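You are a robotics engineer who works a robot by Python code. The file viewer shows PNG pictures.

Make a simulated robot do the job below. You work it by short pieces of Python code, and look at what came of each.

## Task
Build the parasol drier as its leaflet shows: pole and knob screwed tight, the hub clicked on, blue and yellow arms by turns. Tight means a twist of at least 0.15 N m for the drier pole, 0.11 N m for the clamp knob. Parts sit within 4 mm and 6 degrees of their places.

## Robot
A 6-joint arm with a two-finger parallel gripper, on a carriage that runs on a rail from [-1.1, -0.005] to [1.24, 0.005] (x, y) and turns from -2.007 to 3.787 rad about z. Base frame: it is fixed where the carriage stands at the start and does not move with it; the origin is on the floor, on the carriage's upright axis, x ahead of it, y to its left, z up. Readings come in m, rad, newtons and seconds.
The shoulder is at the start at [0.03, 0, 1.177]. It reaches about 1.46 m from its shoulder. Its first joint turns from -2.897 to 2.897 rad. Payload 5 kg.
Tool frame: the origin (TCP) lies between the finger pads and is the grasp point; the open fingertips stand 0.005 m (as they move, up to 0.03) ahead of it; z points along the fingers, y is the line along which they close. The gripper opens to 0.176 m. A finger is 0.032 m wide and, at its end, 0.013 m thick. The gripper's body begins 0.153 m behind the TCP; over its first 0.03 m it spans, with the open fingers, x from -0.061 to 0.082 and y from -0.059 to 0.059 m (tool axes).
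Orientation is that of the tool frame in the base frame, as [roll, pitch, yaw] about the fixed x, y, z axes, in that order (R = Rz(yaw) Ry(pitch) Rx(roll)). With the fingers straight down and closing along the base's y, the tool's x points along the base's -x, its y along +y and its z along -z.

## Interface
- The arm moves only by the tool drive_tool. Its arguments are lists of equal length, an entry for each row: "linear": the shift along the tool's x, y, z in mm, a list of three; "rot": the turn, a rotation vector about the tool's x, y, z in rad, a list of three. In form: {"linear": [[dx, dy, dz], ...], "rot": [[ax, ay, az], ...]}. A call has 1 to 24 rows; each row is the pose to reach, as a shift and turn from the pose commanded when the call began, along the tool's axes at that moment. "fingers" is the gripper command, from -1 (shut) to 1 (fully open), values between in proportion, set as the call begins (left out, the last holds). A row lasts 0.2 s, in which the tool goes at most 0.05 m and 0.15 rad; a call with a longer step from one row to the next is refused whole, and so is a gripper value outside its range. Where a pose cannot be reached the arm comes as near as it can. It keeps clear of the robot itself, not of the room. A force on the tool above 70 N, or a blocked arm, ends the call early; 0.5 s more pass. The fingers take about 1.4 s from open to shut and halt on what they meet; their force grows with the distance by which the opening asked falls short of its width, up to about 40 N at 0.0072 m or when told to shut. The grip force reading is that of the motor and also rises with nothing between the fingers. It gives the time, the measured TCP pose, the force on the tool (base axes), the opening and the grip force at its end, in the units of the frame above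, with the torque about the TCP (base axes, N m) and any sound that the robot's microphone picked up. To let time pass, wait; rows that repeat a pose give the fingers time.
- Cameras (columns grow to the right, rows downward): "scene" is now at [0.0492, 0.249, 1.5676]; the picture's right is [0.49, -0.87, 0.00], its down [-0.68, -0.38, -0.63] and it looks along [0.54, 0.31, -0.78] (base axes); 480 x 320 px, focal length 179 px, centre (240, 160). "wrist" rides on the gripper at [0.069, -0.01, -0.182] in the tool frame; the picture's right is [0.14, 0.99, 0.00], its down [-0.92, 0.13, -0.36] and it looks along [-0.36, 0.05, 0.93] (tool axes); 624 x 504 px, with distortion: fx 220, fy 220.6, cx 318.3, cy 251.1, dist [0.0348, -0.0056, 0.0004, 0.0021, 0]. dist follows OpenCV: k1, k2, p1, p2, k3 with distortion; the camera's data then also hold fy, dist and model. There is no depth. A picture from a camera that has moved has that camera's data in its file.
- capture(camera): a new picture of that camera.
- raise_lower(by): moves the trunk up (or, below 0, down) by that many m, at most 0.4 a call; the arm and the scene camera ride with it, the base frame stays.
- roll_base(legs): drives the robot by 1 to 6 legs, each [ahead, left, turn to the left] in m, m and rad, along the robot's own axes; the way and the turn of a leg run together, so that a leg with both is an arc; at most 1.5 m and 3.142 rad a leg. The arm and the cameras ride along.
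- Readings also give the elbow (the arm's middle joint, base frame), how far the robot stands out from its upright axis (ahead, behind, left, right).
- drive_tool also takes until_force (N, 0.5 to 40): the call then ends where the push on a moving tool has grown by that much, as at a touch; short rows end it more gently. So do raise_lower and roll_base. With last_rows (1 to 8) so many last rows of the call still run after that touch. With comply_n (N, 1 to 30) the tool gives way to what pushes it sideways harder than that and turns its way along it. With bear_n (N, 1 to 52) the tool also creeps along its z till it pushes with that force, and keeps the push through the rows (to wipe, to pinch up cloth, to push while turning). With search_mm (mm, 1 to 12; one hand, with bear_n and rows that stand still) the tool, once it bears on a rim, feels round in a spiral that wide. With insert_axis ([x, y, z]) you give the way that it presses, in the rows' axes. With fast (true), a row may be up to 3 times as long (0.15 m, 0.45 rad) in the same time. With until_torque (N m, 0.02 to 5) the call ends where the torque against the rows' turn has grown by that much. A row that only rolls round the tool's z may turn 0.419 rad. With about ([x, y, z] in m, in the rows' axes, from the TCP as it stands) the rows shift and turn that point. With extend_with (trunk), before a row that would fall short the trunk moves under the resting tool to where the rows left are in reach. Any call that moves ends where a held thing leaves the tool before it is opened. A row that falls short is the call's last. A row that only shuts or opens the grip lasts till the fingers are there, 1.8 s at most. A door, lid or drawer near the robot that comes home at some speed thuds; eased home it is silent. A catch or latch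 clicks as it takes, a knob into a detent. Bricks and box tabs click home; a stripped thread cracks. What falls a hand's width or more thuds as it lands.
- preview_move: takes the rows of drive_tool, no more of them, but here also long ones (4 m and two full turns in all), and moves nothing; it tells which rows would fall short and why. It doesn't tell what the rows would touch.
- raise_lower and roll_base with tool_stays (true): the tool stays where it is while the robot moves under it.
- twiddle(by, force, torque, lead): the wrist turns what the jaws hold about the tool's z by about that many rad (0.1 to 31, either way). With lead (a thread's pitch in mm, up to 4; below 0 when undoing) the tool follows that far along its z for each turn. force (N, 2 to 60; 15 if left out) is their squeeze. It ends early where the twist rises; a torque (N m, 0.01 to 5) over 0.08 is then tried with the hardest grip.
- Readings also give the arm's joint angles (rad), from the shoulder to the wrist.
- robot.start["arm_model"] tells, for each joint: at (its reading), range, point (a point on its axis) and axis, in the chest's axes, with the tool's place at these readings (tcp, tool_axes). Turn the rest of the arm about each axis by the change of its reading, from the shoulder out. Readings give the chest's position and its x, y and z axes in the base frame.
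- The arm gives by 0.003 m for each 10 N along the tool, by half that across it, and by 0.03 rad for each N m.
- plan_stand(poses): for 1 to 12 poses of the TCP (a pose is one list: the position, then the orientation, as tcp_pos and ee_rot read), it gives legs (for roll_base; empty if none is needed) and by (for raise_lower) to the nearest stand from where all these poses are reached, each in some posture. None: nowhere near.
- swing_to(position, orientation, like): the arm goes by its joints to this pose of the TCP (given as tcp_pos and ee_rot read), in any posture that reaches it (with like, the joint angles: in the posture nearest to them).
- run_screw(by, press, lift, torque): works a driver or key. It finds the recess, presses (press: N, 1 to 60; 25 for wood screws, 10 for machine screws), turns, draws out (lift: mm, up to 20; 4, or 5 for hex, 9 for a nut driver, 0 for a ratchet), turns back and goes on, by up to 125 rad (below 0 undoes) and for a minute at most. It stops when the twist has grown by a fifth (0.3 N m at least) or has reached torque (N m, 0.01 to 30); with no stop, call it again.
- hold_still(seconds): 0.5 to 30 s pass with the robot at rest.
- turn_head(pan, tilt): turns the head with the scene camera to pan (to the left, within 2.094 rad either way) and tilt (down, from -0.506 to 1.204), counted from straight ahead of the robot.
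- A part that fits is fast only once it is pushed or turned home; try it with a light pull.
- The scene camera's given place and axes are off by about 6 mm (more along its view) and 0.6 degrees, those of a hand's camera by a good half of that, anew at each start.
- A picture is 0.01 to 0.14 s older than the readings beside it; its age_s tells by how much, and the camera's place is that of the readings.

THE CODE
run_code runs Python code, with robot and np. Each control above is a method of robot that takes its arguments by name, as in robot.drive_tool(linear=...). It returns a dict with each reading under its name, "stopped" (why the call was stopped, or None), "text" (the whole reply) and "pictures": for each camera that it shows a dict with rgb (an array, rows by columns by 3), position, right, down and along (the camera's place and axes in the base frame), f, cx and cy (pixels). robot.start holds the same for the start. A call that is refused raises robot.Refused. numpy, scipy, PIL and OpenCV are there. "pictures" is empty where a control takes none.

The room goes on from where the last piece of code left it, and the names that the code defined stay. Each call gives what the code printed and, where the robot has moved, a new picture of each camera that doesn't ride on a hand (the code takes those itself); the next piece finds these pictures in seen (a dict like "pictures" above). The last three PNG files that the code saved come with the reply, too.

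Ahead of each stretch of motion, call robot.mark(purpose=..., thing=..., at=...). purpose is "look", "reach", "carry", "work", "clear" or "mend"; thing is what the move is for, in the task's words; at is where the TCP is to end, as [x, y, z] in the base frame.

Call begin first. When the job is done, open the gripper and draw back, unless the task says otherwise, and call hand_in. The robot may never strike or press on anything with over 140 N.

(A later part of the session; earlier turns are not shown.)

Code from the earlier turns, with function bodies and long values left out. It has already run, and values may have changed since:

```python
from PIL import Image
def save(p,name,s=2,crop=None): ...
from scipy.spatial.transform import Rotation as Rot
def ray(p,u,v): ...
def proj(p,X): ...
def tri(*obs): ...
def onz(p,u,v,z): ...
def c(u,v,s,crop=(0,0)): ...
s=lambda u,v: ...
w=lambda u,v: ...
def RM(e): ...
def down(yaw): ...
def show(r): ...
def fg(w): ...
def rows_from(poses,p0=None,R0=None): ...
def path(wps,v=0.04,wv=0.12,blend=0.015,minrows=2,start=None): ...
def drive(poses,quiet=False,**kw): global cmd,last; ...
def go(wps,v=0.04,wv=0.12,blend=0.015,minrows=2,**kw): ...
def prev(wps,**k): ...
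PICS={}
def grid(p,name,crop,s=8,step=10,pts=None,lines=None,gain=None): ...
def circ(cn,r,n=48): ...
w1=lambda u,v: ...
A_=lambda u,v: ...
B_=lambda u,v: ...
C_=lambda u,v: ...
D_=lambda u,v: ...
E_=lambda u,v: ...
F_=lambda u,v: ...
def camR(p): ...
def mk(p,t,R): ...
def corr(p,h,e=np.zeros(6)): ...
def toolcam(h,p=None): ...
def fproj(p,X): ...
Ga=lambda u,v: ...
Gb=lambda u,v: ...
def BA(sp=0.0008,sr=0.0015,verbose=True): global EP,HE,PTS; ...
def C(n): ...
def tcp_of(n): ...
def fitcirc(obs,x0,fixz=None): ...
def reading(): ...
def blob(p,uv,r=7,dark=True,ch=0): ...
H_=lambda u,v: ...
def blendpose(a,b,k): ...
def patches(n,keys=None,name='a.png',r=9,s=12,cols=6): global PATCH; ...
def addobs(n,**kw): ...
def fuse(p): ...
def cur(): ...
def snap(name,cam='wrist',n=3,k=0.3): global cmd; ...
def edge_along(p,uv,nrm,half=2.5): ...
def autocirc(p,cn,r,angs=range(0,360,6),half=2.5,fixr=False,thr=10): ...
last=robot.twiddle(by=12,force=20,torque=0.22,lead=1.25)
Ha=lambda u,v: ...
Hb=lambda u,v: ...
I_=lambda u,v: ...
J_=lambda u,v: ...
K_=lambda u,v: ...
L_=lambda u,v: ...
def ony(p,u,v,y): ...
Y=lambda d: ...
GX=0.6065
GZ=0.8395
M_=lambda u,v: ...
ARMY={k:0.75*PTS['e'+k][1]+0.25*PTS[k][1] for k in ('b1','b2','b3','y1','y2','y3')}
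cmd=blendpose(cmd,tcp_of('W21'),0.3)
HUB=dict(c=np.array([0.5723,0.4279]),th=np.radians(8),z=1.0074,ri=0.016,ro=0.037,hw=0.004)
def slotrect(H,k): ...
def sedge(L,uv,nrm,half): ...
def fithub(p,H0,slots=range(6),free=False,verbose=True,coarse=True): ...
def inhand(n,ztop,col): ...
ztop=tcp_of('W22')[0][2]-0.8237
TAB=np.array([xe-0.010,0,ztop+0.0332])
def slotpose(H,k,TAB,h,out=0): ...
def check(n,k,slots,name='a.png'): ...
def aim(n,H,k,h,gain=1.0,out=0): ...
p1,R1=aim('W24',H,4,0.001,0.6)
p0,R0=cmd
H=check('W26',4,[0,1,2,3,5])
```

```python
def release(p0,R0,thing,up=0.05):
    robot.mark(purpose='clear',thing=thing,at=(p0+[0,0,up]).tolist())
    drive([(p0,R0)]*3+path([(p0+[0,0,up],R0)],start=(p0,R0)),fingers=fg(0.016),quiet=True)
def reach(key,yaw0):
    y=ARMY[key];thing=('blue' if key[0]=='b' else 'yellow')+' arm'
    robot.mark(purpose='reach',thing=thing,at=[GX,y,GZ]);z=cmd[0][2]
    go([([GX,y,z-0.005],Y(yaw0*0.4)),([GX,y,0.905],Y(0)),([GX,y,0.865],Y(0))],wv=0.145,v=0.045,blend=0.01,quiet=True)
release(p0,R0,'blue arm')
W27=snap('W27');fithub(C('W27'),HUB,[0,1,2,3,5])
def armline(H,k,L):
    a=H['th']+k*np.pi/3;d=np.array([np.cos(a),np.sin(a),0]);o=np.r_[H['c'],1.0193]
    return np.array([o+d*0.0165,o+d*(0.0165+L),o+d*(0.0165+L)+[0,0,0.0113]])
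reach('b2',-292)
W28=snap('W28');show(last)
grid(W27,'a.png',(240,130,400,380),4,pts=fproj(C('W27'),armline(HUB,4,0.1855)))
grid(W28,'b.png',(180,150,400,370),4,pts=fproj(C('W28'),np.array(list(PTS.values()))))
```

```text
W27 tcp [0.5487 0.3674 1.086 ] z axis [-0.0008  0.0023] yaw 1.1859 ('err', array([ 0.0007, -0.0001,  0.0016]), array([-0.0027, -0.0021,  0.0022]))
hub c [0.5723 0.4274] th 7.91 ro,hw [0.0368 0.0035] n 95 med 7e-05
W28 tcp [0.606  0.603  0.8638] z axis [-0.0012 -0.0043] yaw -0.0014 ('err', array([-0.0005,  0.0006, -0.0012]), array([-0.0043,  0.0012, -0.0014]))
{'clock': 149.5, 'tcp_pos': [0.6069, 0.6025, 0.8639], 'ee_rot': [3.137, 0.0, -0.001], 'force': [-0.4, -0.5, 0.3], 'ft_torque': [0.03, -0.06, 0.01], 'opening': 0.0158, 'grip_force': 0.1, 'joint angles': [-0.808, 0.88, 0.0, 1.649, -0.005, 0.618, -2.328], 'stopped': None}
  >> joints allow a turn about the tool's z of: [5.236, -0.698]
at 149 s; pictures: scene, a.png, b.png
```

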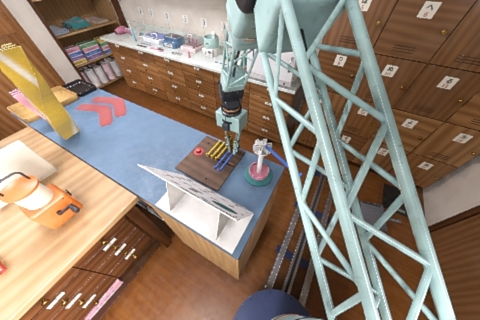

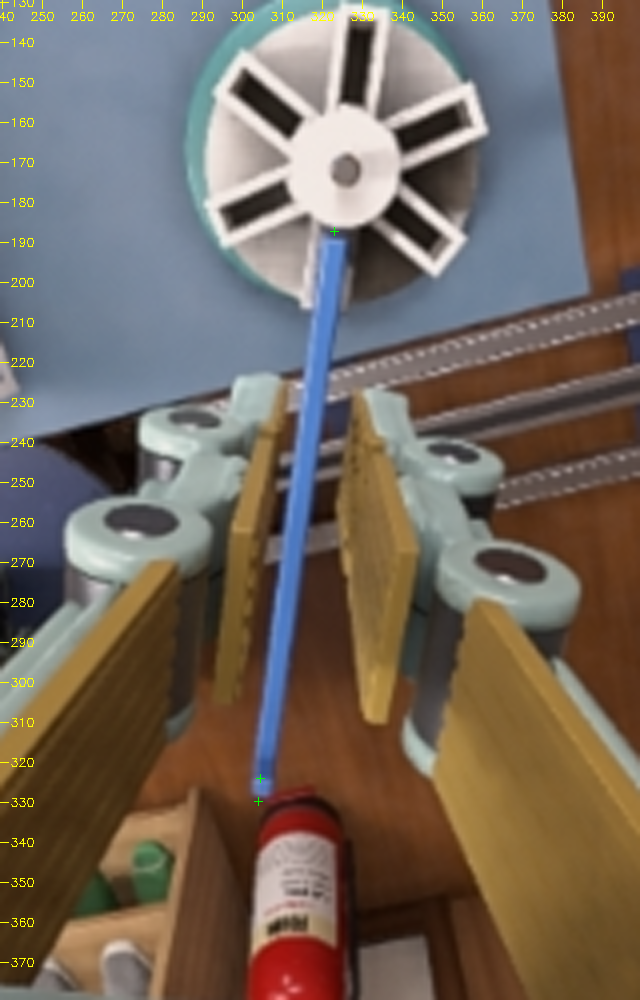

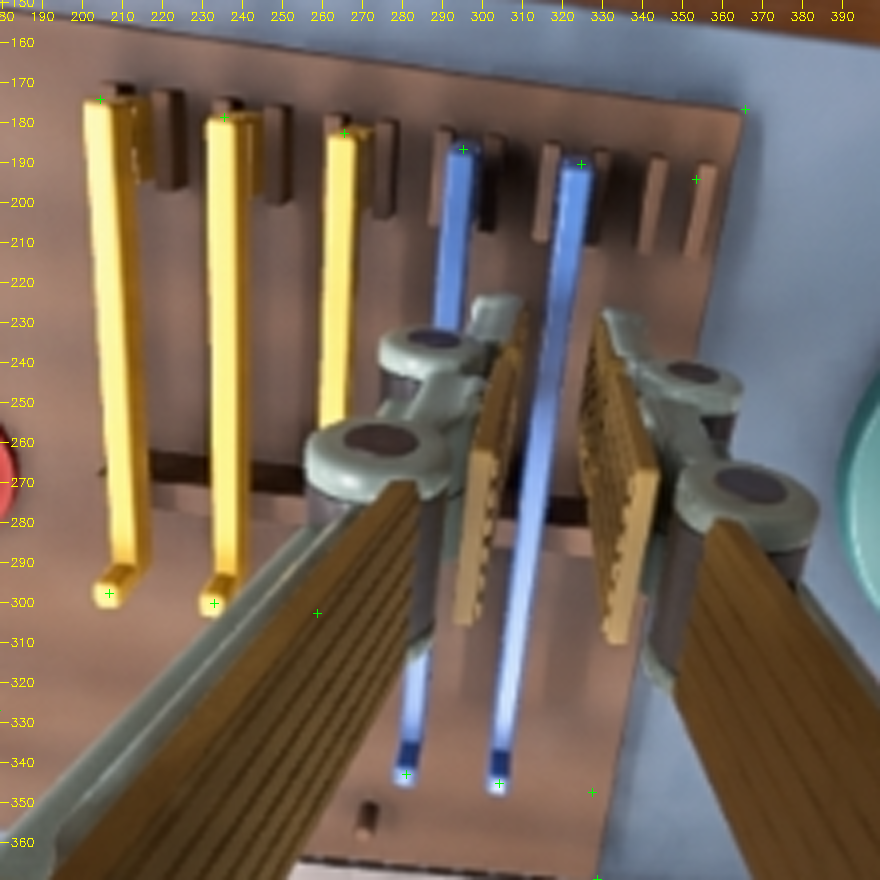

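```python
cnt=[28]
def S_(k=0.3):
    cnt[0]+=1;n='W%d'%cnt[0];snap(n,k=k);return n
def grasp(key):
    global TAB,ztop
    go([([GX,ARMY[key],GZ],Y(0))],v=0.015,quiet=True)
    assert not last['stopped'] and abs(last['force'][2])<4,last['text']
    drive([cmd]*2,fingers=-1,quiet=True);print('opening',last['opening'],last['grip_force'],last['force'])
    assert 0.006<last['opening']<0.008
    n=S_();ztop=tcp_of(n)[0][2]-0.8237;xe,yc=inhand(n,ztop,key[0]);TAB=np.array([xe-0.010,-0.0001,ztop+0.0332]);print('TAB',TAB)
    grid(PICS[n],'c.png',(290,175,360,235),8,pts=fproj(toolcam(HE),[xe,0,ztop]))
def carry(key,k,yaw):
    p0,R0=cmd;tg,Rt=slotpose(HUB,k,TAB,0.004,0.0008)
    robot.mark(purpose='carry',thing=('blue' if key[0]=='b' else 'yellow')+' arm',at=(tg-[0,0,0.025]).tolist())
    go([(p0+[0,0,0.07],Y(0)),(p0+[0,0,0.265],Y(yaw*0.42)),([tg[0],tg[1],1.10],Rt),(tg,Rt)],wv=0.145,v=0.04,blend=0.008,quiet=True)
    print(last['stopped'],last['force'],last['opening'])
    n=S_();return n,check(n,k,[j for j in range(6) if j!=k and j not in filled])
filled=[4];HUB.update(c=np.array([0.572,0.4275]),th=np.radians(7.9))
grasp('b2');n,H=carry('b2',0,-172)
```

```text
opening 0.0067 39.1 [-0.3, 0.1, -0.9]
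W29 tcp [0.6082 0.6026 0.839 ] z axis [-0.0011 -0.0028] yaw -0.0017 ('err', array([ 0.0017,  0.0002, -0.0005]), array([-0.0028,  0.0011, -0.0017]))
end x [0.0452 0.0452 0.0453] sides [-0.0038  0.0034]
TAB [ 0.0352 -0.0001  0.0485]
None [0.1, 0.1, 0.0] 0.0067
W30 tcp [0.6347 0.4355 1.0603] z axis [ 0.0004 -0.0046] yaw -3.0022 ('err', array([ 0.0008, -0.0007,  0.0004]), array([-0.0046, -0.0004,  0.0015]))
hub c [0.5733 0.4278] th 7.76 ro,hw [0.0369 0.0035] n 76 med 0.00011
radial 0.12 lateral -1.16 height 4.42 mm; yaw err 0.23 deg
at 157 s; pictures: scene, c.png, a.png
```

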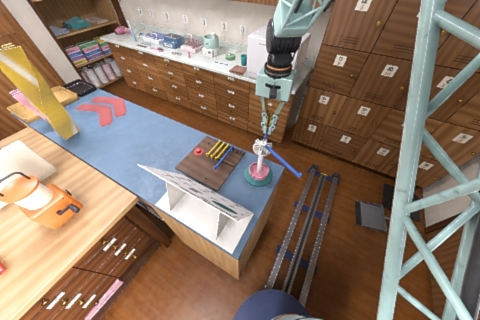

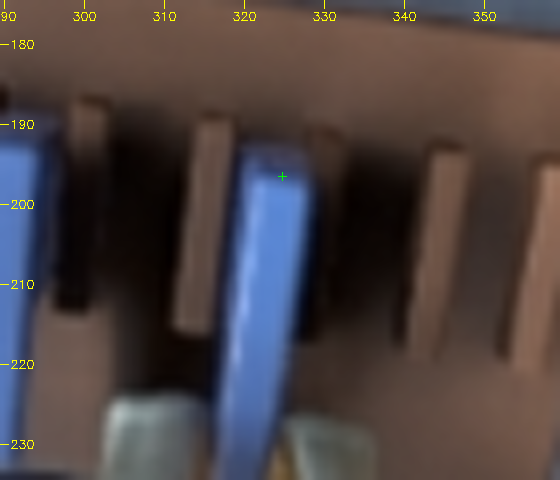

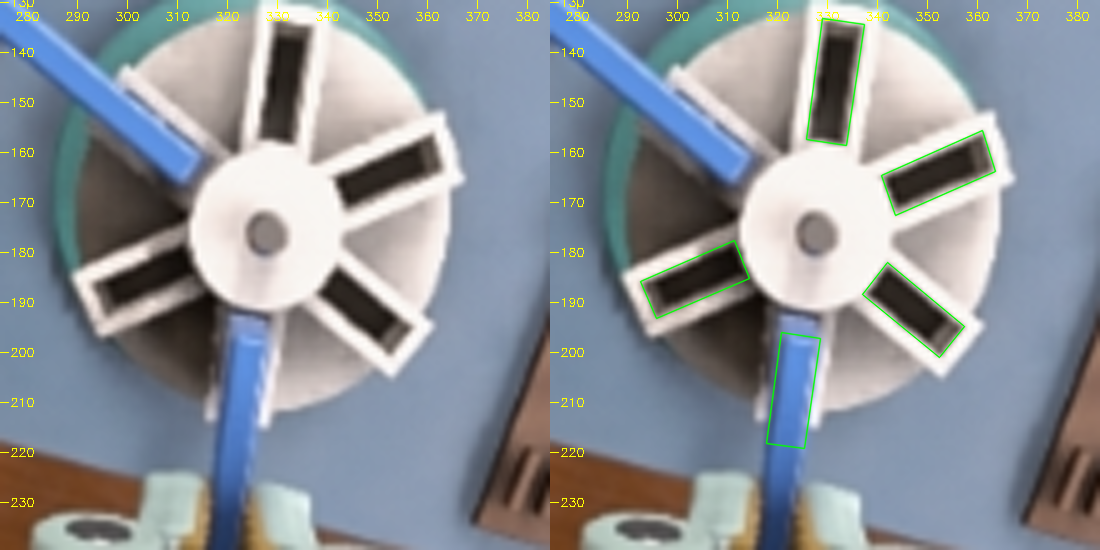

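```python
def insert(n,H,k,col):
    p1,R1=aim(n,H,k,0.002,0.7,0.0001)
    drive([(p1-[0,0,z],R1) for z in (0,0.002,0.004,0.007,0.011,0.015,0.019,0.022,0.024,0.026,0.028,0.030)],until_force=6,quiet=True)
    print(last['stopped'],last['force'],last['ft_torque'],last.get('heard'))
    n=S_();H=check(n,k,[j for j in range(6) if j!=k and j not in filled]);inhand(n,ztop,col);return n,H
n,H=insert(n,H,0,'b')
```

```text
stopped in row 11: the force on the tool changed by as much as was asked; the commanded pose now lies on the row's line, as far along as the tool got [0.2, -0.5, 0.5] [-0.04, 0.06, 0.05] None
W31 tcp [0.6349 0.4367 1.0356] z axis [ 0.0053 -0.001 ] yaw -3.0094 
hub c [0.5734 0.428 ] th 7.94 ro,hw [0.0369 0.0036] n 76 med 9e-05
radial 0.60 lateral 0.15 height -20.46 mm; yaw err -0.36 deg
end x [0.0452 0.0452 0.0451] sides [-0.0026  0.0049]
at 160 s; pictures: scene, a.png
```

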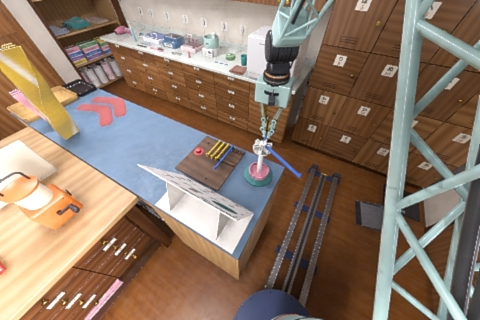

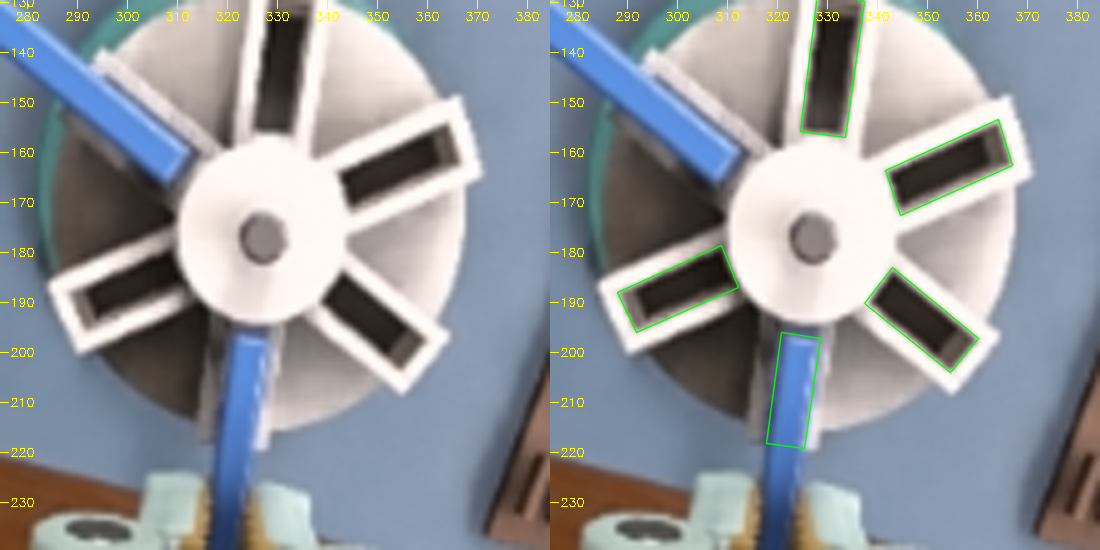

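```python
filled.append(0);release(*cmd,'blue arm');n=S_();fithub(C(n),HUB,[1,2,3,5])
grid(PICS[n],'b.png',(120,0,520,380),2,step=50,pts=np.vstack([fproj(C(n),armline(HUB,k,0.1855)) for k in filled]))
reach('b3',-172);n=S_();assert np.linalg.norm(tcp_of(n)[0][:2]-[GX,ARMY['b3']])<0.0025
grasp('b3');n,H=carry('b3',2,-52)
```

```text
W32 tcp [0.6348 0.4367 1.0849] z axis [ 0.0052 -0.0013] yaw -3.0085 ('err', array([-0.    , -0.0001, -0.0007]), array([-0.0004,  0.0001,  0.0009]))
hub c [0.5726 0.4275] th 8.0 ro,hw [0.0367 0.0035] n 76 med 8e-05
W33 tcp [0.605  0.6314 0.8641] z axis [-0.0041 -0.0017] yaw 0.0027 ('err', array([-0.0015, -0.    , -0.0009]), array([-0.0017,  0.0041,  0.0027]))
opening 0.0069 39.2 [0.7, 0.7, 1.5]
W34 tcp [0.6047 0.6318 0.8398] z axis [-0.0027  0.0009] yaw 0.0017 ('err', array([-0.0018,  0.0004,  0.0003]), array([0.0009, 0.0027, 0.0017]))
end x [0.0477 0.0478 0.0479] sides [-0.0038  0.0034]
TAB [ 0.0378 -0.0001  0.0493]
None [-1.0, -0.3, 0.0] 0.0069
W35 tcp [0.5311 0.4783 1.0589] z axis [-0.0024 -0.0017] yaw -0.9051 ('err', array([-0.0009, -0.0005, -0.0018]), array([-0.0017,  0.0024,  0.0042]))
hub c [0.5719 0.4283] th 7.93 ro,hw [0.0369 0.0036] n 57 med 5e-05
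radial 0.28 lateral 1.42 height 2.22 mm; yaw err 0.21 deg
at 173 s; pictures: scene, b.png, c.png, a.png
```

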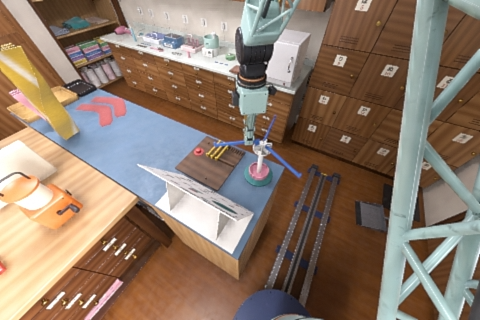

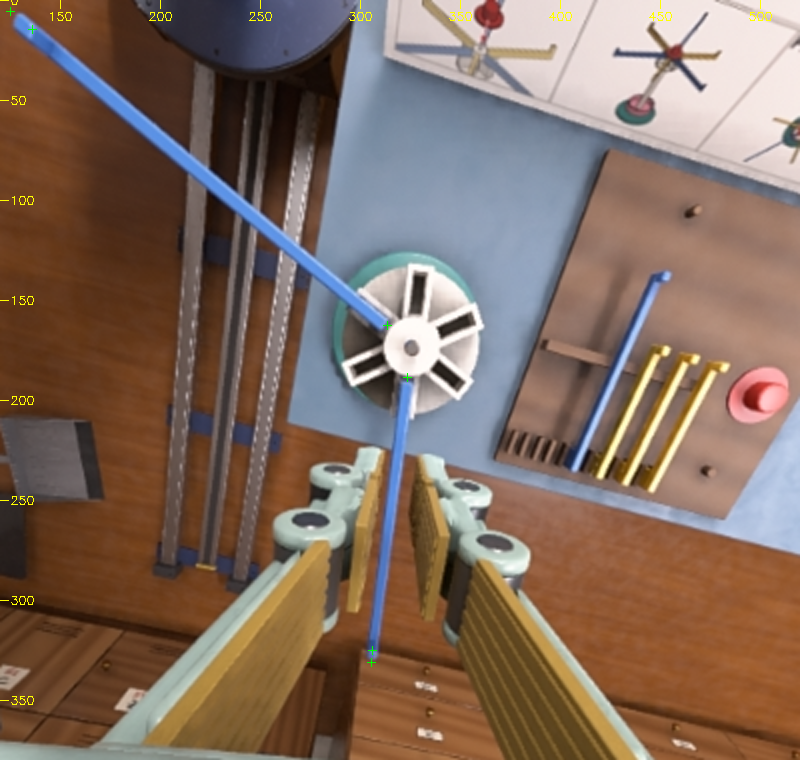

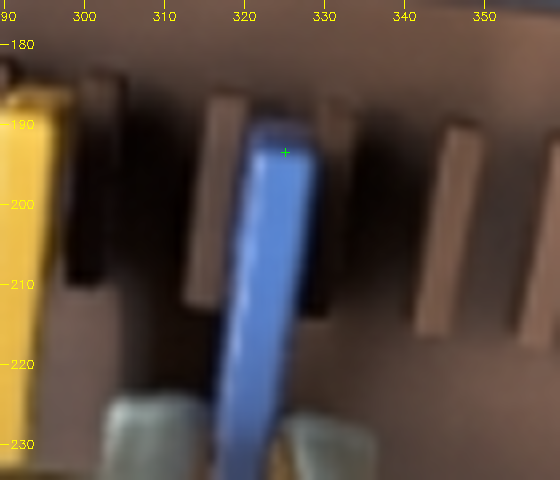

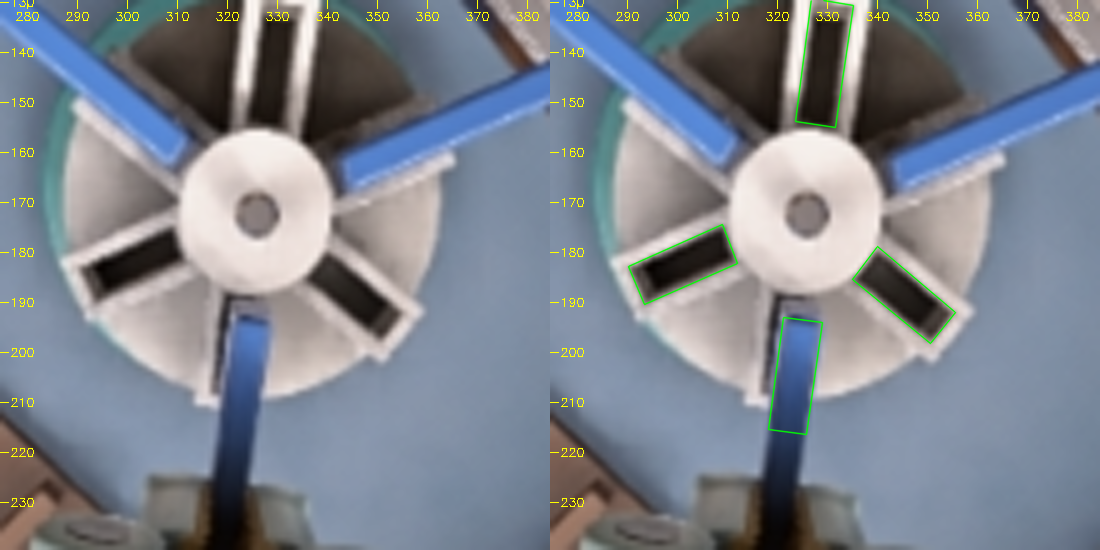

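```python
n,H=insert(n,H,2,'b')
```

```text
stopped in row 12: the force on the tool changed by as much as was asked; the commanded pose now lies on the row's line, as far along as the tool got [-0.5, 0.6, 1.1] [-0.04, -0.01, 0.01] None
W36 tcp [0.5337 0.4793 1.0358] z axis [0.0054 0.004 ] yaw -0.9126 
hub c [0.5734 0.4283] th 8.06 ro,hw [0.0369 0.0036] n 57 med 8e-05
radial 0.31 lateral -0.43 height -20.91 mm; yaw err -0.35 deg
end x [0.0473 0.0471 0.0471] sides [-0.0028  0.0053]
at 175 s; pictures: scene, a.png
```

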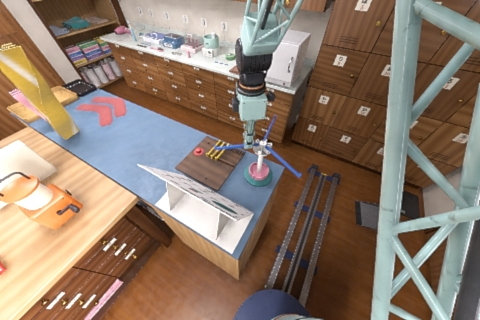

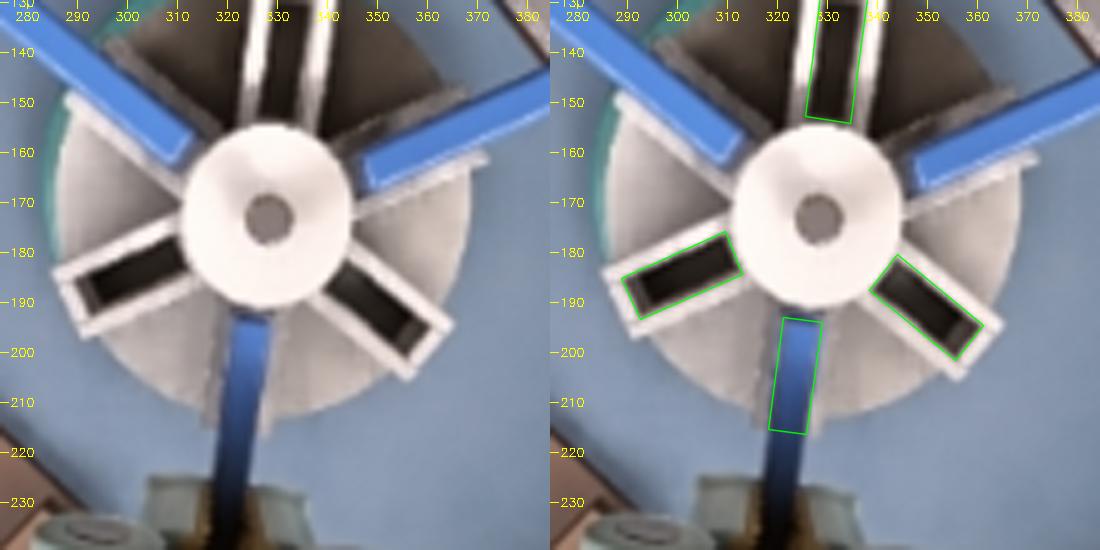

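```python
def studc(n):
    uv=fproj(C(n),[*HUB['c'],1.031])[0]
    for i in range(2): uv,d=blob(PICS[n],uv,r=8,ch=1)
    return onz(C(n),*uv,1.031)[:2]
for m,sl in (('W23',[0,1,2,3,5]),('W24',[0,1,2,3,5]),('W30',[1,2,3,5]),('W35',[1,3,5]),('W36',[1,3,5])):
    h=fithub(C(m),HUB,sl,verbose=False,coarse=False);R=tcp_of(m)[1]
    print(m,R.T@np.r_[studc(m)-h['c'],0],R.T@np.r_[autocirc(C(m),[*h['c'],1.019],0.0148,half=1.5)[0][:2]-h['c'],0])
filled.append(2);release(*cmd,'blue arm');n=S_();fithub(C(n),HUB,[1,3,5])
reach('y1',-52);n=S_();assert np.linalg.norm(tcp_of(n)[0][:2]-[GX,ARMY['y1']])<0.0025
grasp('y1');n,H=carry('y1',3,8);print(studc(n))
```

```text
W23 [-0.0006  0.0016  0.    ] [ 0.0003 -0.0004 -0.    ]
W24 [-0.0009  0.0017 -0.    ] [ 0.0002 -0.0003  0.    ]
W30 [-0.001  -0.0011  0.    ] [-0.0001  0.0002 -0.    ]
W35 [ 0.0011 -0.     -0.    ] [0.     0.0001 0.    ]
W36 [ 0.0014 -0.      0.    ] [ 0.0001  0.     -0.    ]
W37 tcp [0.5327 0.4782 1.0858] z axis [0.005  0.0043] yaw -0.9134 ('err', array([-0.001 , -0.0011, -0.    ]), array([ 0.0004,  0.0004, -0.0008]))
hub c [0.5728 0.4274] th 7.95 ro,hw [0.0368 0.0036] n 57 med 7e-05
W38 tcp [0.6044 0.6606 0.8657] z axis [-0.007  -0.0013] yaw 0.0005 ('err', array([-0.0021,  0.0002,  0.0007]), array([-0.0013,  0.007 ,  0.0005]))
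opening 0.007 39.1 [0.3, 0.0, 0.7]
W39 tcp [0.6053 0.6606 0.8394] z axis [-0.0056  0.0027] yaw 0.0002 ('err', array([-0.0012,  0.0002, -0.0001]), array([0.0027, 0.0055, 0.0002]))
end x [0.0484 0.0485 0.0486] sides [-0.004   0.0034]
TAB [ 0.0385 -0.0001  0.0489]
None [-0.7, 0.1, -0.6] 0.007
W40 tcp [0.5369 0.492  1.1013] z axis [-0.002 -0.004] yaw 0.1128 ('err', array([0.0301, 0.0737, 0.0409]), array([-0.004 ,  0.0019, -0.025 ]))
hub c [0.572  0.4278] th 7.91 ro,hw [0.0367 0.0036] n 38 med 9e-05
radial -39.01 lateral -67.41 height 44.83 mm; yaw err -1.44 deg
[0.5714 0.4231]
at 185 s; pictures: scene, c.png, a.png
```

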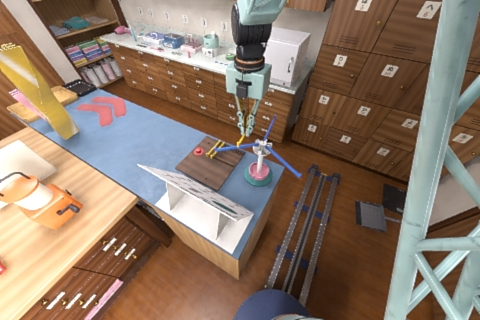

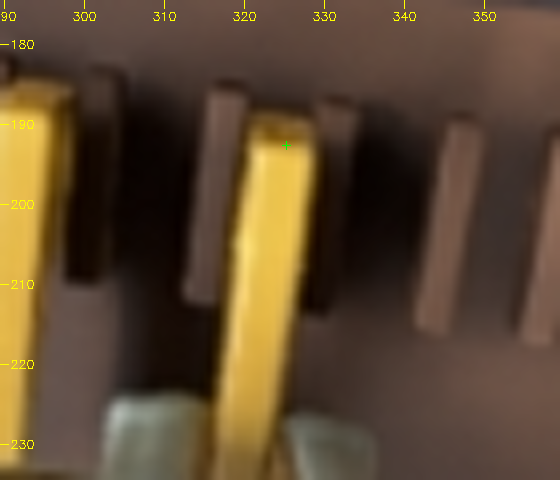

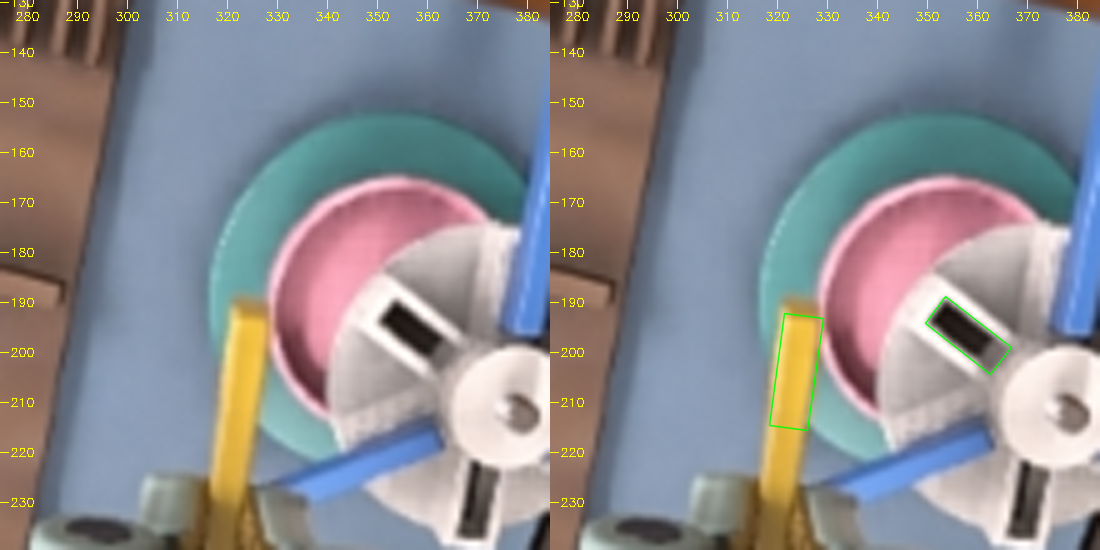

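```python
print(last['text']);print(cur())
```

```text
clock: 185.3
tcp_pos: [0.5369, 0.4915, 1.1011]
ee_rot: [3.137, 0.002, 0.112]
force: [-0.7, 0.1, -0.6]
ft_torque: [-0.03, -0.04, -0.02]
opening: 0.007
grip_force: 39.4
joint angles: [-0.77, 0.482, 0.0, 1.864, 0.0, 0.799, -2.485]
elbow: [0.277, 0.2362, 1.73]
out of reach, approached as far as the arm can: row 13 (row 13: the arm would meet the robot's body; short by 0.029 m and 0.017 rad)
joints allow a turn about the tool's z of: [5.411, -0.524]
trunk travel left (down, up): [-0.144, 0.206]
robot x, y, heading: [-0.0037, -0.0009, 0.0]
stands out: [1.47, 1.331, 0.565, 0.247]
chest position: [0.0013, 0.0006, 1.1769]
chest axes: [[1.0, 0.0, 0.0], [0.0, 1.0, 0.0], [0.0, 0.0, 1.0]]
head pan, tilt: [0.513, 0.895]
(array([0.5369, 0.492 , 1.1013]), array([[ 0.9936,  0.1126, -0.002 ],
       [ 0.1126, -0.9936, -0.004 ],
       [-0.0024,  0.0037, -1.    ]]))
at 185 s; pictures: none, as the robot has not moved
```

```python
cmd=tcp_of('W40')
tg,Rt=slotpose(HUB,3,TAB,0.004,0.0008);print(tg)
prev([([tg[0],tg[1],1.10],Rt),(tg,Rt)],v=0.015)
prev([([tg[0],tg[1],1.08],Rt),(tg,Rt),(tg-[0,0,0.03],Rt)],v=0.015)
E=lambda p,R:list(map(float,p))+Rot.from_matrix(R).as_euler('xyz').tolist()
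print(robot.plan_stand(poses=[E([tg[0],tg[1],1.10],Rt),E(tg,Rt),E(tg-[0,0,0.03],Rt)])['text'])
```

```text
[0.5068 0.4184 1.0603]
would fall short: row 1, 2, 3, 4, 5, 6, 7, 8, 9 (row 1: the arm would meet the robot's body; short by 0.006 m and 0.0 rad; the last pose is in reach with the trunk moved by 0.05 m; with extend_with the robot looks for a place from which the rows are in reach)
would fall short: row 1, 2, 3, 4, 5, 6, 7, 8, 9 (row 1: the arm would meet the robot's body; short by 0.006 m and 0.0 rad; another posture of the arm reaches the last pose; with extend_with the robot looks for a place from which the rows are in reach)
legs: []
by: 0.1
at 185 s; pictures: scene
```

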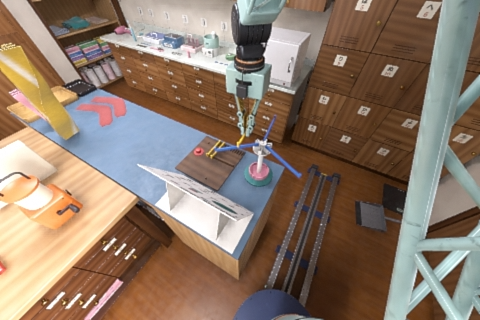

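```python
robot.mark(purpose='carry',thing='yellow arm',at=(tg-[0,0,0.025]).tolist())
last=robot.raise_lower(by=0.1,tool_stays=True);show(last);cmd=None;n=S_()
def prev(wps,**k):
    ps=path(wps,start=cmd,**k); idx=np.unique(np.linspace(0,len(ps)-1,min(24,len(ps))).round().astype(int))
    lin,rot=rows_from([ps[i] for i in idx],*cmd); t=robot.preview_move(linear=lin,rot=rot)['text'];print(t);return t.startswith('every row')
ok=prev([([tg[0],tg[1],1.10],Rt),(tg,Rt),(tg-[0,0,0.03],Rt)],v=0.015,blend=0.005)
if ok:
    go([([tg[0],tg[1],1.10],Rt),(tg,Rt)],v=0.03,blend=0.008);n=S_();H=check(n,3,[1,5]);print(autocirc(C(n),[*H['c'],1.019],0.0148,half=1.5)[:2])
```

```text
{'clock': 187.2, 'tcp_pos': [0.5359, 0.4931, 1.1006], 'ee_rot': [3.139, 0.001, 0.112], 'force': [-0.3, -1.1, 0.0], 'ft_torque': [0.04, -0.02, 0.0], 'opening': 0.007, 'grip_force': 39.1, 'joint angles': [-0.771, 0.592, 0.0, 1.937, -0.002, 0.616, -2.482], 'stopped': None}
W41 tcp [0.5358 0.4929 1.1006] z axis [-0.0007 -0.0015] yaw 0.1122 
every row is in reach
{'clock': 188.9, 'tcp_pos': [0.5069, 0.417, 1.0599], 'ee_rot': [3.139, 0.0, 0.143], 'force': [0.9, 0.0, -0.2], 'ft_torque': [0.02, -0.01, -0.03], 'opening': 0.007, 'grip_force': 39.6, 'joint angles': [-0.717, 0.574, 0.0, 2.121, -0.003, 0.449, -2.56], 'stopped': None}
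  >> joints allow a turn about the tool's z of: [5.585, -0.349]
W42 tcp [0.5072 0.4172 1.0608] z axis [ 0.0002 -0.0028] yaw 0.1424 ('err', array([ 0.0004, -0.0012,  0.0004]), array([-0.0028, -0.0002,  0.0045]))
hub c [0.5716 0.4281] th 8.23 ro,hw [0.0367 0.0035] n 38 med 5e-05
radial 0.24 lateral 1.72 height 4.43 mm; yaw err -0.07 deg
(array([0.5715, 0.428 , 0.0147]), 9e-05)
at 189 s; pictures: scene, a.png
```

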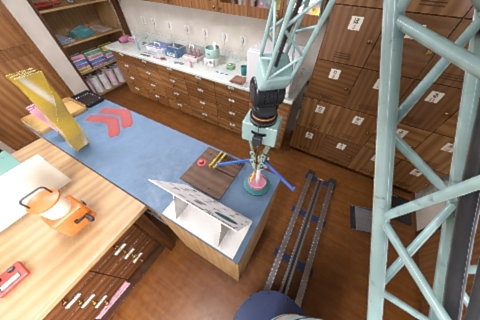

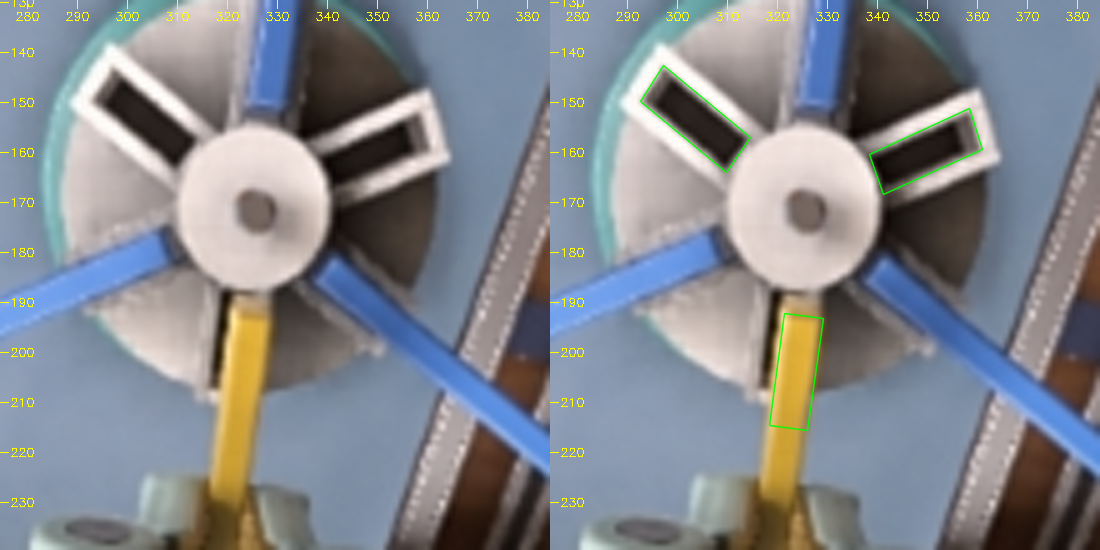

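```python
_fithub=fithub
def fithub(p,H0,slots=range(6),**kw):
    if len(slots)>=3: return _fithub(p,H0,slots,**kw)
    H=dict(H0);cc=H['c']
    for half in (3.5,1.5): x,med,_=autocirc(p,[*cc,1.019],0.0148,half=half);cc=x[:2]
    H['c']=cc;print('post',x,med);return H
H=fithub(C(n),HUB,[1,5])
n,H=insert(n,H,3,'y')
```

```text
post [0.5715 0.428  0.0147] 0.0001
stopped in row 11: the force on the tool changed by as much as was asked; the commanded pose now lies on the row's line, as far along as the tool got [0.0, 0.3, -0.1] [0.0, -0.03, 0.03] None
W43 tcp [0.5073 0.4198 1.0358] z axis [ 0.0003 -0.0017] yaw 0.1415 
post [0.5719 0.4284 0.0148] 8e-05
radial 0.12 lateral -0.54 height -20.54 mm; yaw err 0.21 deg
end x [0.0481 0.0481 0.0481] sides [-0.0037  0.003 ]
at 192 s; pictures: scene, a.png
```

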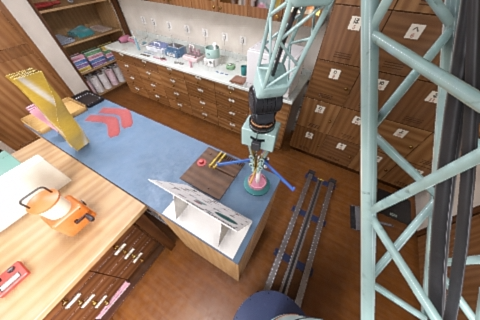

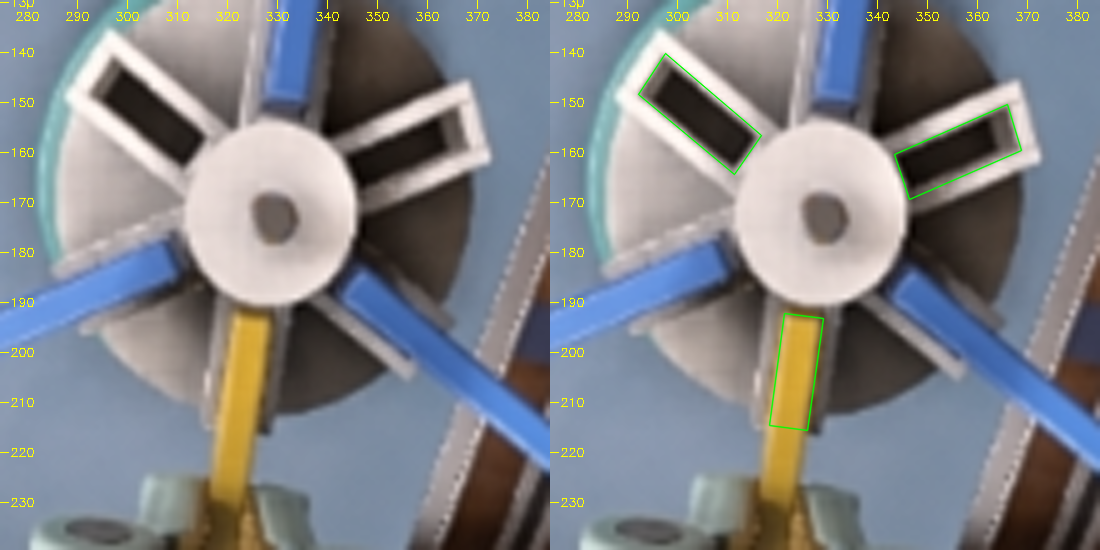

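```python
def drive(poses,quiet=False,**kw):
    global last,cmd
    for i in range(0,len(poses),24):
        ch=poses[i:i+24]
        lin,rot=rows_from(ch,*(cmd if cmd is not None else cur()))
        last=robot.drive_tool(linear=lin,rot=rot,**kw)
        cmd=ch[-1]
        if 'heard' in last['text'] and quiet: show(last)
        if 'out of reach' in last['text'] or (last['stopped'] and not any(k.startswith('until') or k=='search_mm' for k in kw)):
            cmd=None;raise RuntimeError(last['text'])
        if last['stopped'] or any(k in kw for k in ('bear_n','comply_n','search_mm')): cmd=None
        if last['stopped']: break
    if not quiet: show(last)
    return last
filled.append(3);release(*cmd,'yellow arm');n=S_();fithub(C(n),HUB,[1,5])
HUB['c']=np.array([0.5722,0.4278])
reach('y2',8);n=S_();assert np.linalg.norm(tcp_of(n)[0][:2]-[GX,ARMY['y2']])<0.003
grasp('y2');n,H=carry('y2',5,-232)
```

```text
W44 tcp [0.5083 0.4192 1.0855] z axis [ 0.0025 -0.0014] yaw 0.1419 ('err', array([ 0.0009, -0.0007, -0.0003]), array([ 0.0003, -0.0022,  0.0004]))
post [0.5727 0.4279 0.0147] 0.0001
W45 tcp [0.6067 0.6894 0.8651] z axis [-0.0064  0.0026] yaw -0.001 ('err', array([0.0002, 0.0001, 0.0001]), array([ 0.0026,  0.0064, -0.001 ]))
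opening 0.0068 39.6 [0.8, 0.3, 0.1]
W46 tcp [0.6069 0.6894 0.8398] z axis [0.0007 0.0063] yaw 0.0017 ('err', array([0.0004, 0.0002, 0.0003]), array([ 0.0063, -0.0007,  0.0017]))
end x [0.0463 0.0462 0.0463] sides [-0.004   0.0034]
TAB [ 0.0363 -0.0001  0.0493]
None [-0.2, -0.9, -0.1] 0.0068
W47 tcp [0.6117 0.3759 1.0608] z axis [-0.0009 -0.    ] yaw 2.2334 ('err', array([ 0.0003, -0.0018,  0.0001]), array([-0.    ,  0.0009,  0.0011]))
post [0.5731 0.427  0.0147] 0.0001
radial 1.26 lateral -1.10 height 4.14 mm; yaw err 0.06 deg
at 206 s; pictures: scene, c.png, a.png
```

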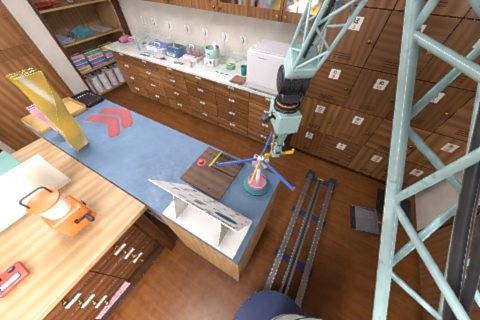

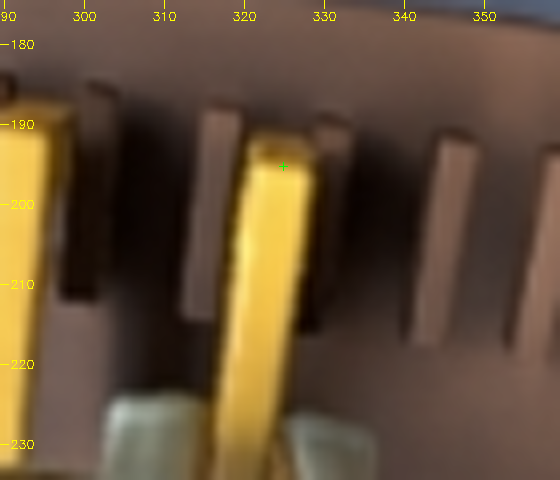

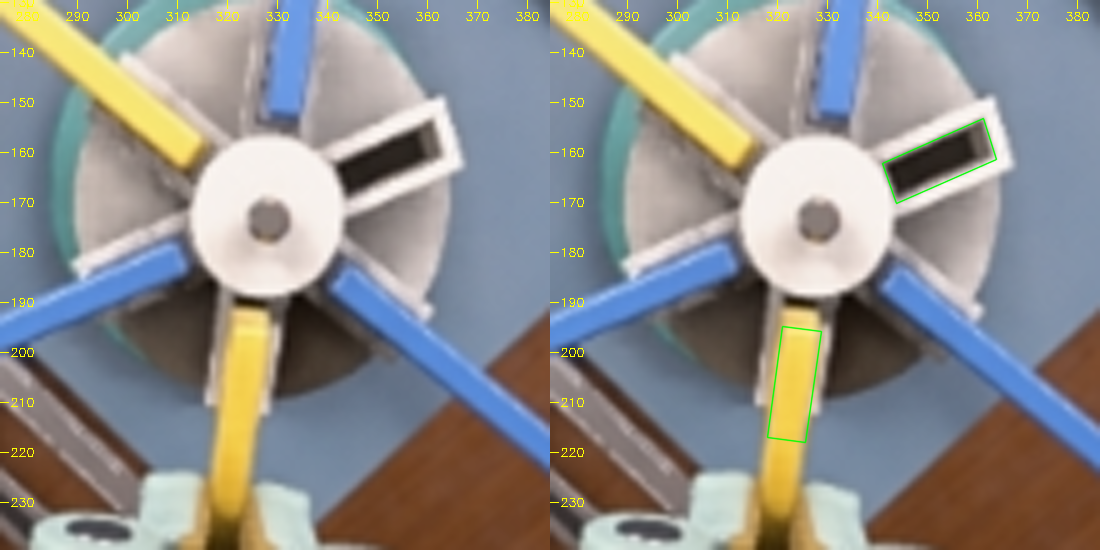

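```python
n,H=insert(n,H,5,'y')
```

```text
stopped in row 10: the force on the tool changed by as much as was asked; the commanded pose now lies on the row's line, as far along as the tool got [0.0, -0.1, 0.0] [0.04, -0.01, -0.03] None
W48 tcp [0.6106 0.377  1.0359] z axis [-0.0002 -0.0009] yaw 2.226 
post [0.5726 0.4267 0.0147] 8e-05
radial -0.12 lateral -0.49 height -20.81 mm; yaw err -0.36 deg
end x [0.0464 0.0464 0.0465] sides [-0.0035  0.0032]
at 208 s; pictures: scene, a.png
```

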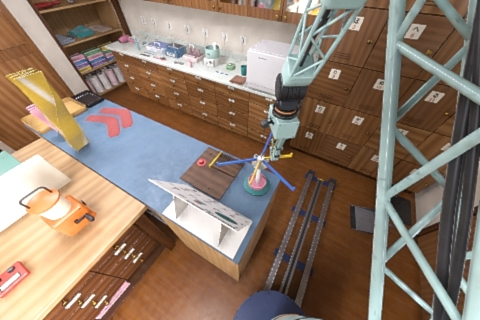

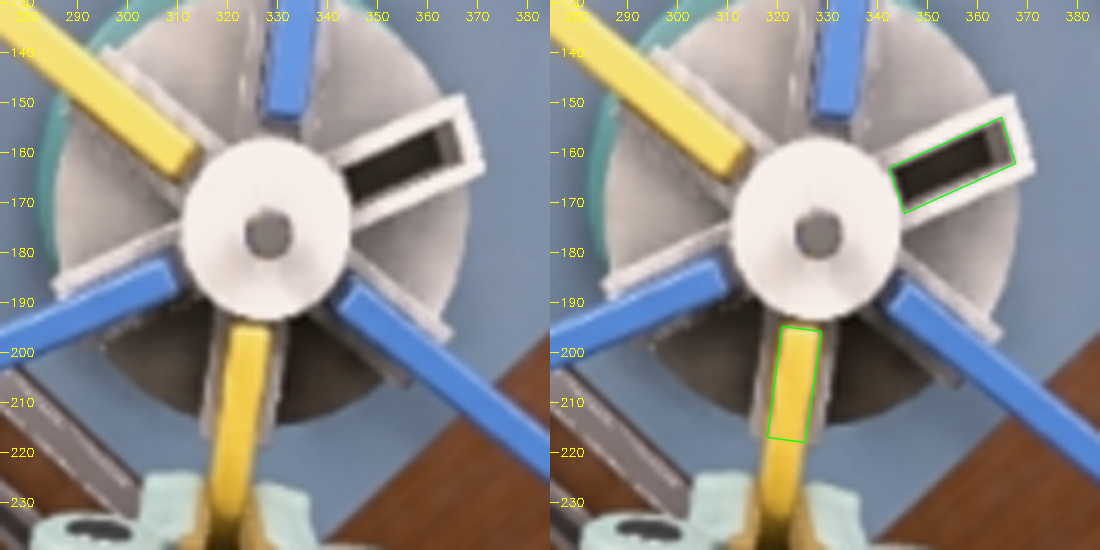

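```python
filled.append(5);release(*cmd,'yellow arm');n=S_();fithub(C(n),HUB,[1])
reach('y3',-232);n=S_();nK=n;assert np.linalg.norm(tcp_of(n)[0][:2]-[GX,ARMY['y3']])<0.003
grasp('y3');n,H=carry('y3',1,-112)
```

```text
W49 tcp [0.6105 0.3777 1.0867] z axis [ 0.0014 -0.0001] yaw 2.2255 ('err', array([-0.0001,  0.0007,  0.0007]), array([ 0.0008, -0.0016, -0.0004]))
post [0.5726 0.4275 0.0147] 9e-05
W50 tcp [0.6057 0.7186 0.8663] z axis [ 0.0048 -0.0001] yaw 0.0035 ('err', array([-0.0008,  0.0003,  0.0013]), array([-0.0001, -0.0048,  0.0035]))
opening 0.0069 39.5 [-0.5, -1.3, -0.8]
W51 tcp [0.6068 0.7196 0.839 ] z axis [0.0057 0.0008] yaw 0.0027 ('err', array([ 0.0003,  0.0013, -0.0005]), array([ 0.0008, -0.0057,  0.0027]))
end x [0.0464 0.0464 0.0465] sides [-0.0041  0.0033]
TAB [ 0.0364 -0.0001  0.0485]
None [-1.4, -0.8, 0.0] 0.0069
W52 tcp [0.596  0.4871 1.0591] z axis [-0.0052 -0.0043] yaw -1.9557 ('err', array([-0.0001,  0.0002, -0.0008]), array([-0.0043,  0.0053,  0.0008]))
post [0.5725 0.4277 0.0147] 7e-05
radial 0.65 lateral 0.54 height 3.42 mm; yaw err 0.05 deg
at 223 s; pictures: scene, c.png, a.png
```

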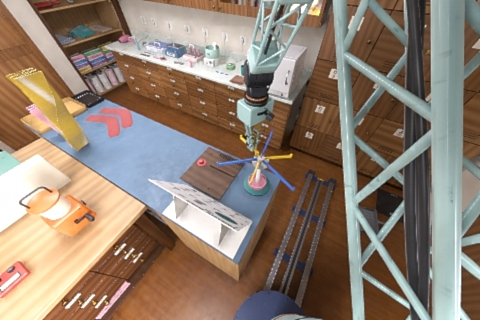

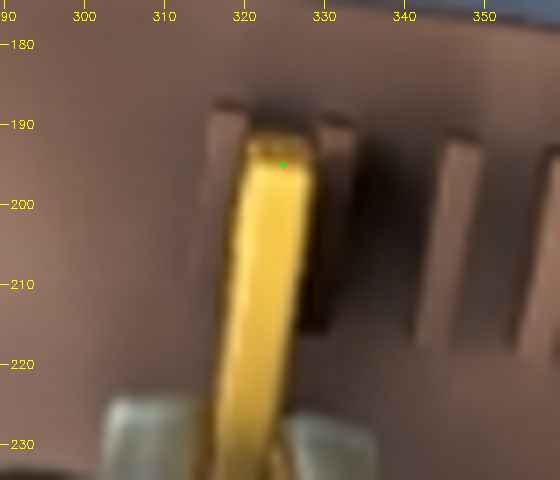

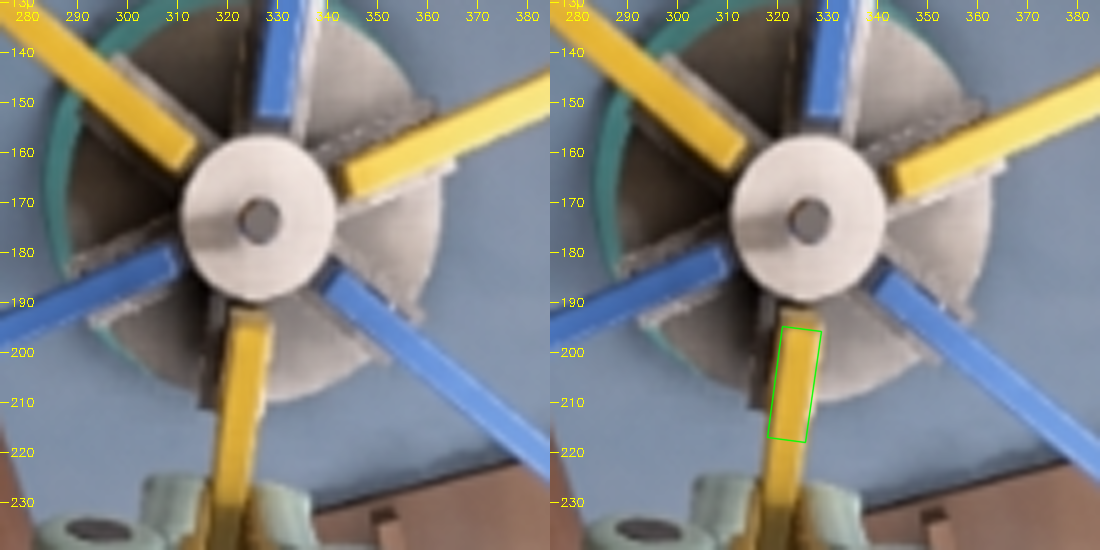

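```python
n,H=insert(n,H,1,'y')
kn=PTS['knobtop'];print(kn)
for m in ('W2','W3','W15','W50','W17'):
    print(m,autocirc(C(m),[*kn[:2],0.7935],0.027,half=2.5)[:2],autocirc(C(m),kn,0.0125,half=1.5)[:2])
ims=[]
for m in ('W3','W15','W50'):
    u,v=fproj(C(m),kn-[0,0,0.015])[0].astype(int)
    ims.append(grid(PICS[m],None,(u-38,v-38,u+38,v+38),6,lines=[fproj(C(m),circ([*kn[:2],0.7935],0.027)),fproj(C(m),circ(kn,0.0125))]))
Image.fromarray(np.hstack(ims)).save('b.png')
```

```text
stopped in row 11: the force on the tool changed by as much as was asked; the commanded pose now lies on the row's line, as far along as the tool got [0.9, 0.9, 0.2] [-0.03, 0.01, 0.02] None
W53 tcp [0.5968 0.487  1.0361] z axis [ 0.0005 -0.0036] yaw -1.9559 
post [0.5728 0.4284 0.0147] 0.0001
radial 0.19 lateral -0.46 height -19.67 mm; yaw err 0.03 deg
end x [0.0464 0.0464 0.0465] sides [-0.0032  0.0034]
[0.5348 0.7921 0.8149]
W2 (array([0.5371, 0.7917, 0.0281]), 0.00012) (array([0.5353, 0.7914, 0.0141]), 0.00028)
W3 (array([0.5373, 0.7921, 0.0284]), 9e-05) (array([0.535 , 0.7919, 0.0141]), 0.00028)
W15 (array([0.5348, 0.7914, 0.0282]), 9e-05) (array([0.5351, 0.7926, 0.0134]), 0.00012)
W50 (array([0.5334, 0.7945, 0.0275]), 0.00037) (array([0.5345, 0.7934, 0.0135]), 0.00037)
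W17 (array([0.5362, 0.7934, 0.0281]), 0.00012) (array([0.5353, 0.7919, 0.0127]), 0.00041)
at 226 s; pictures: scene, a.png, b.png
```

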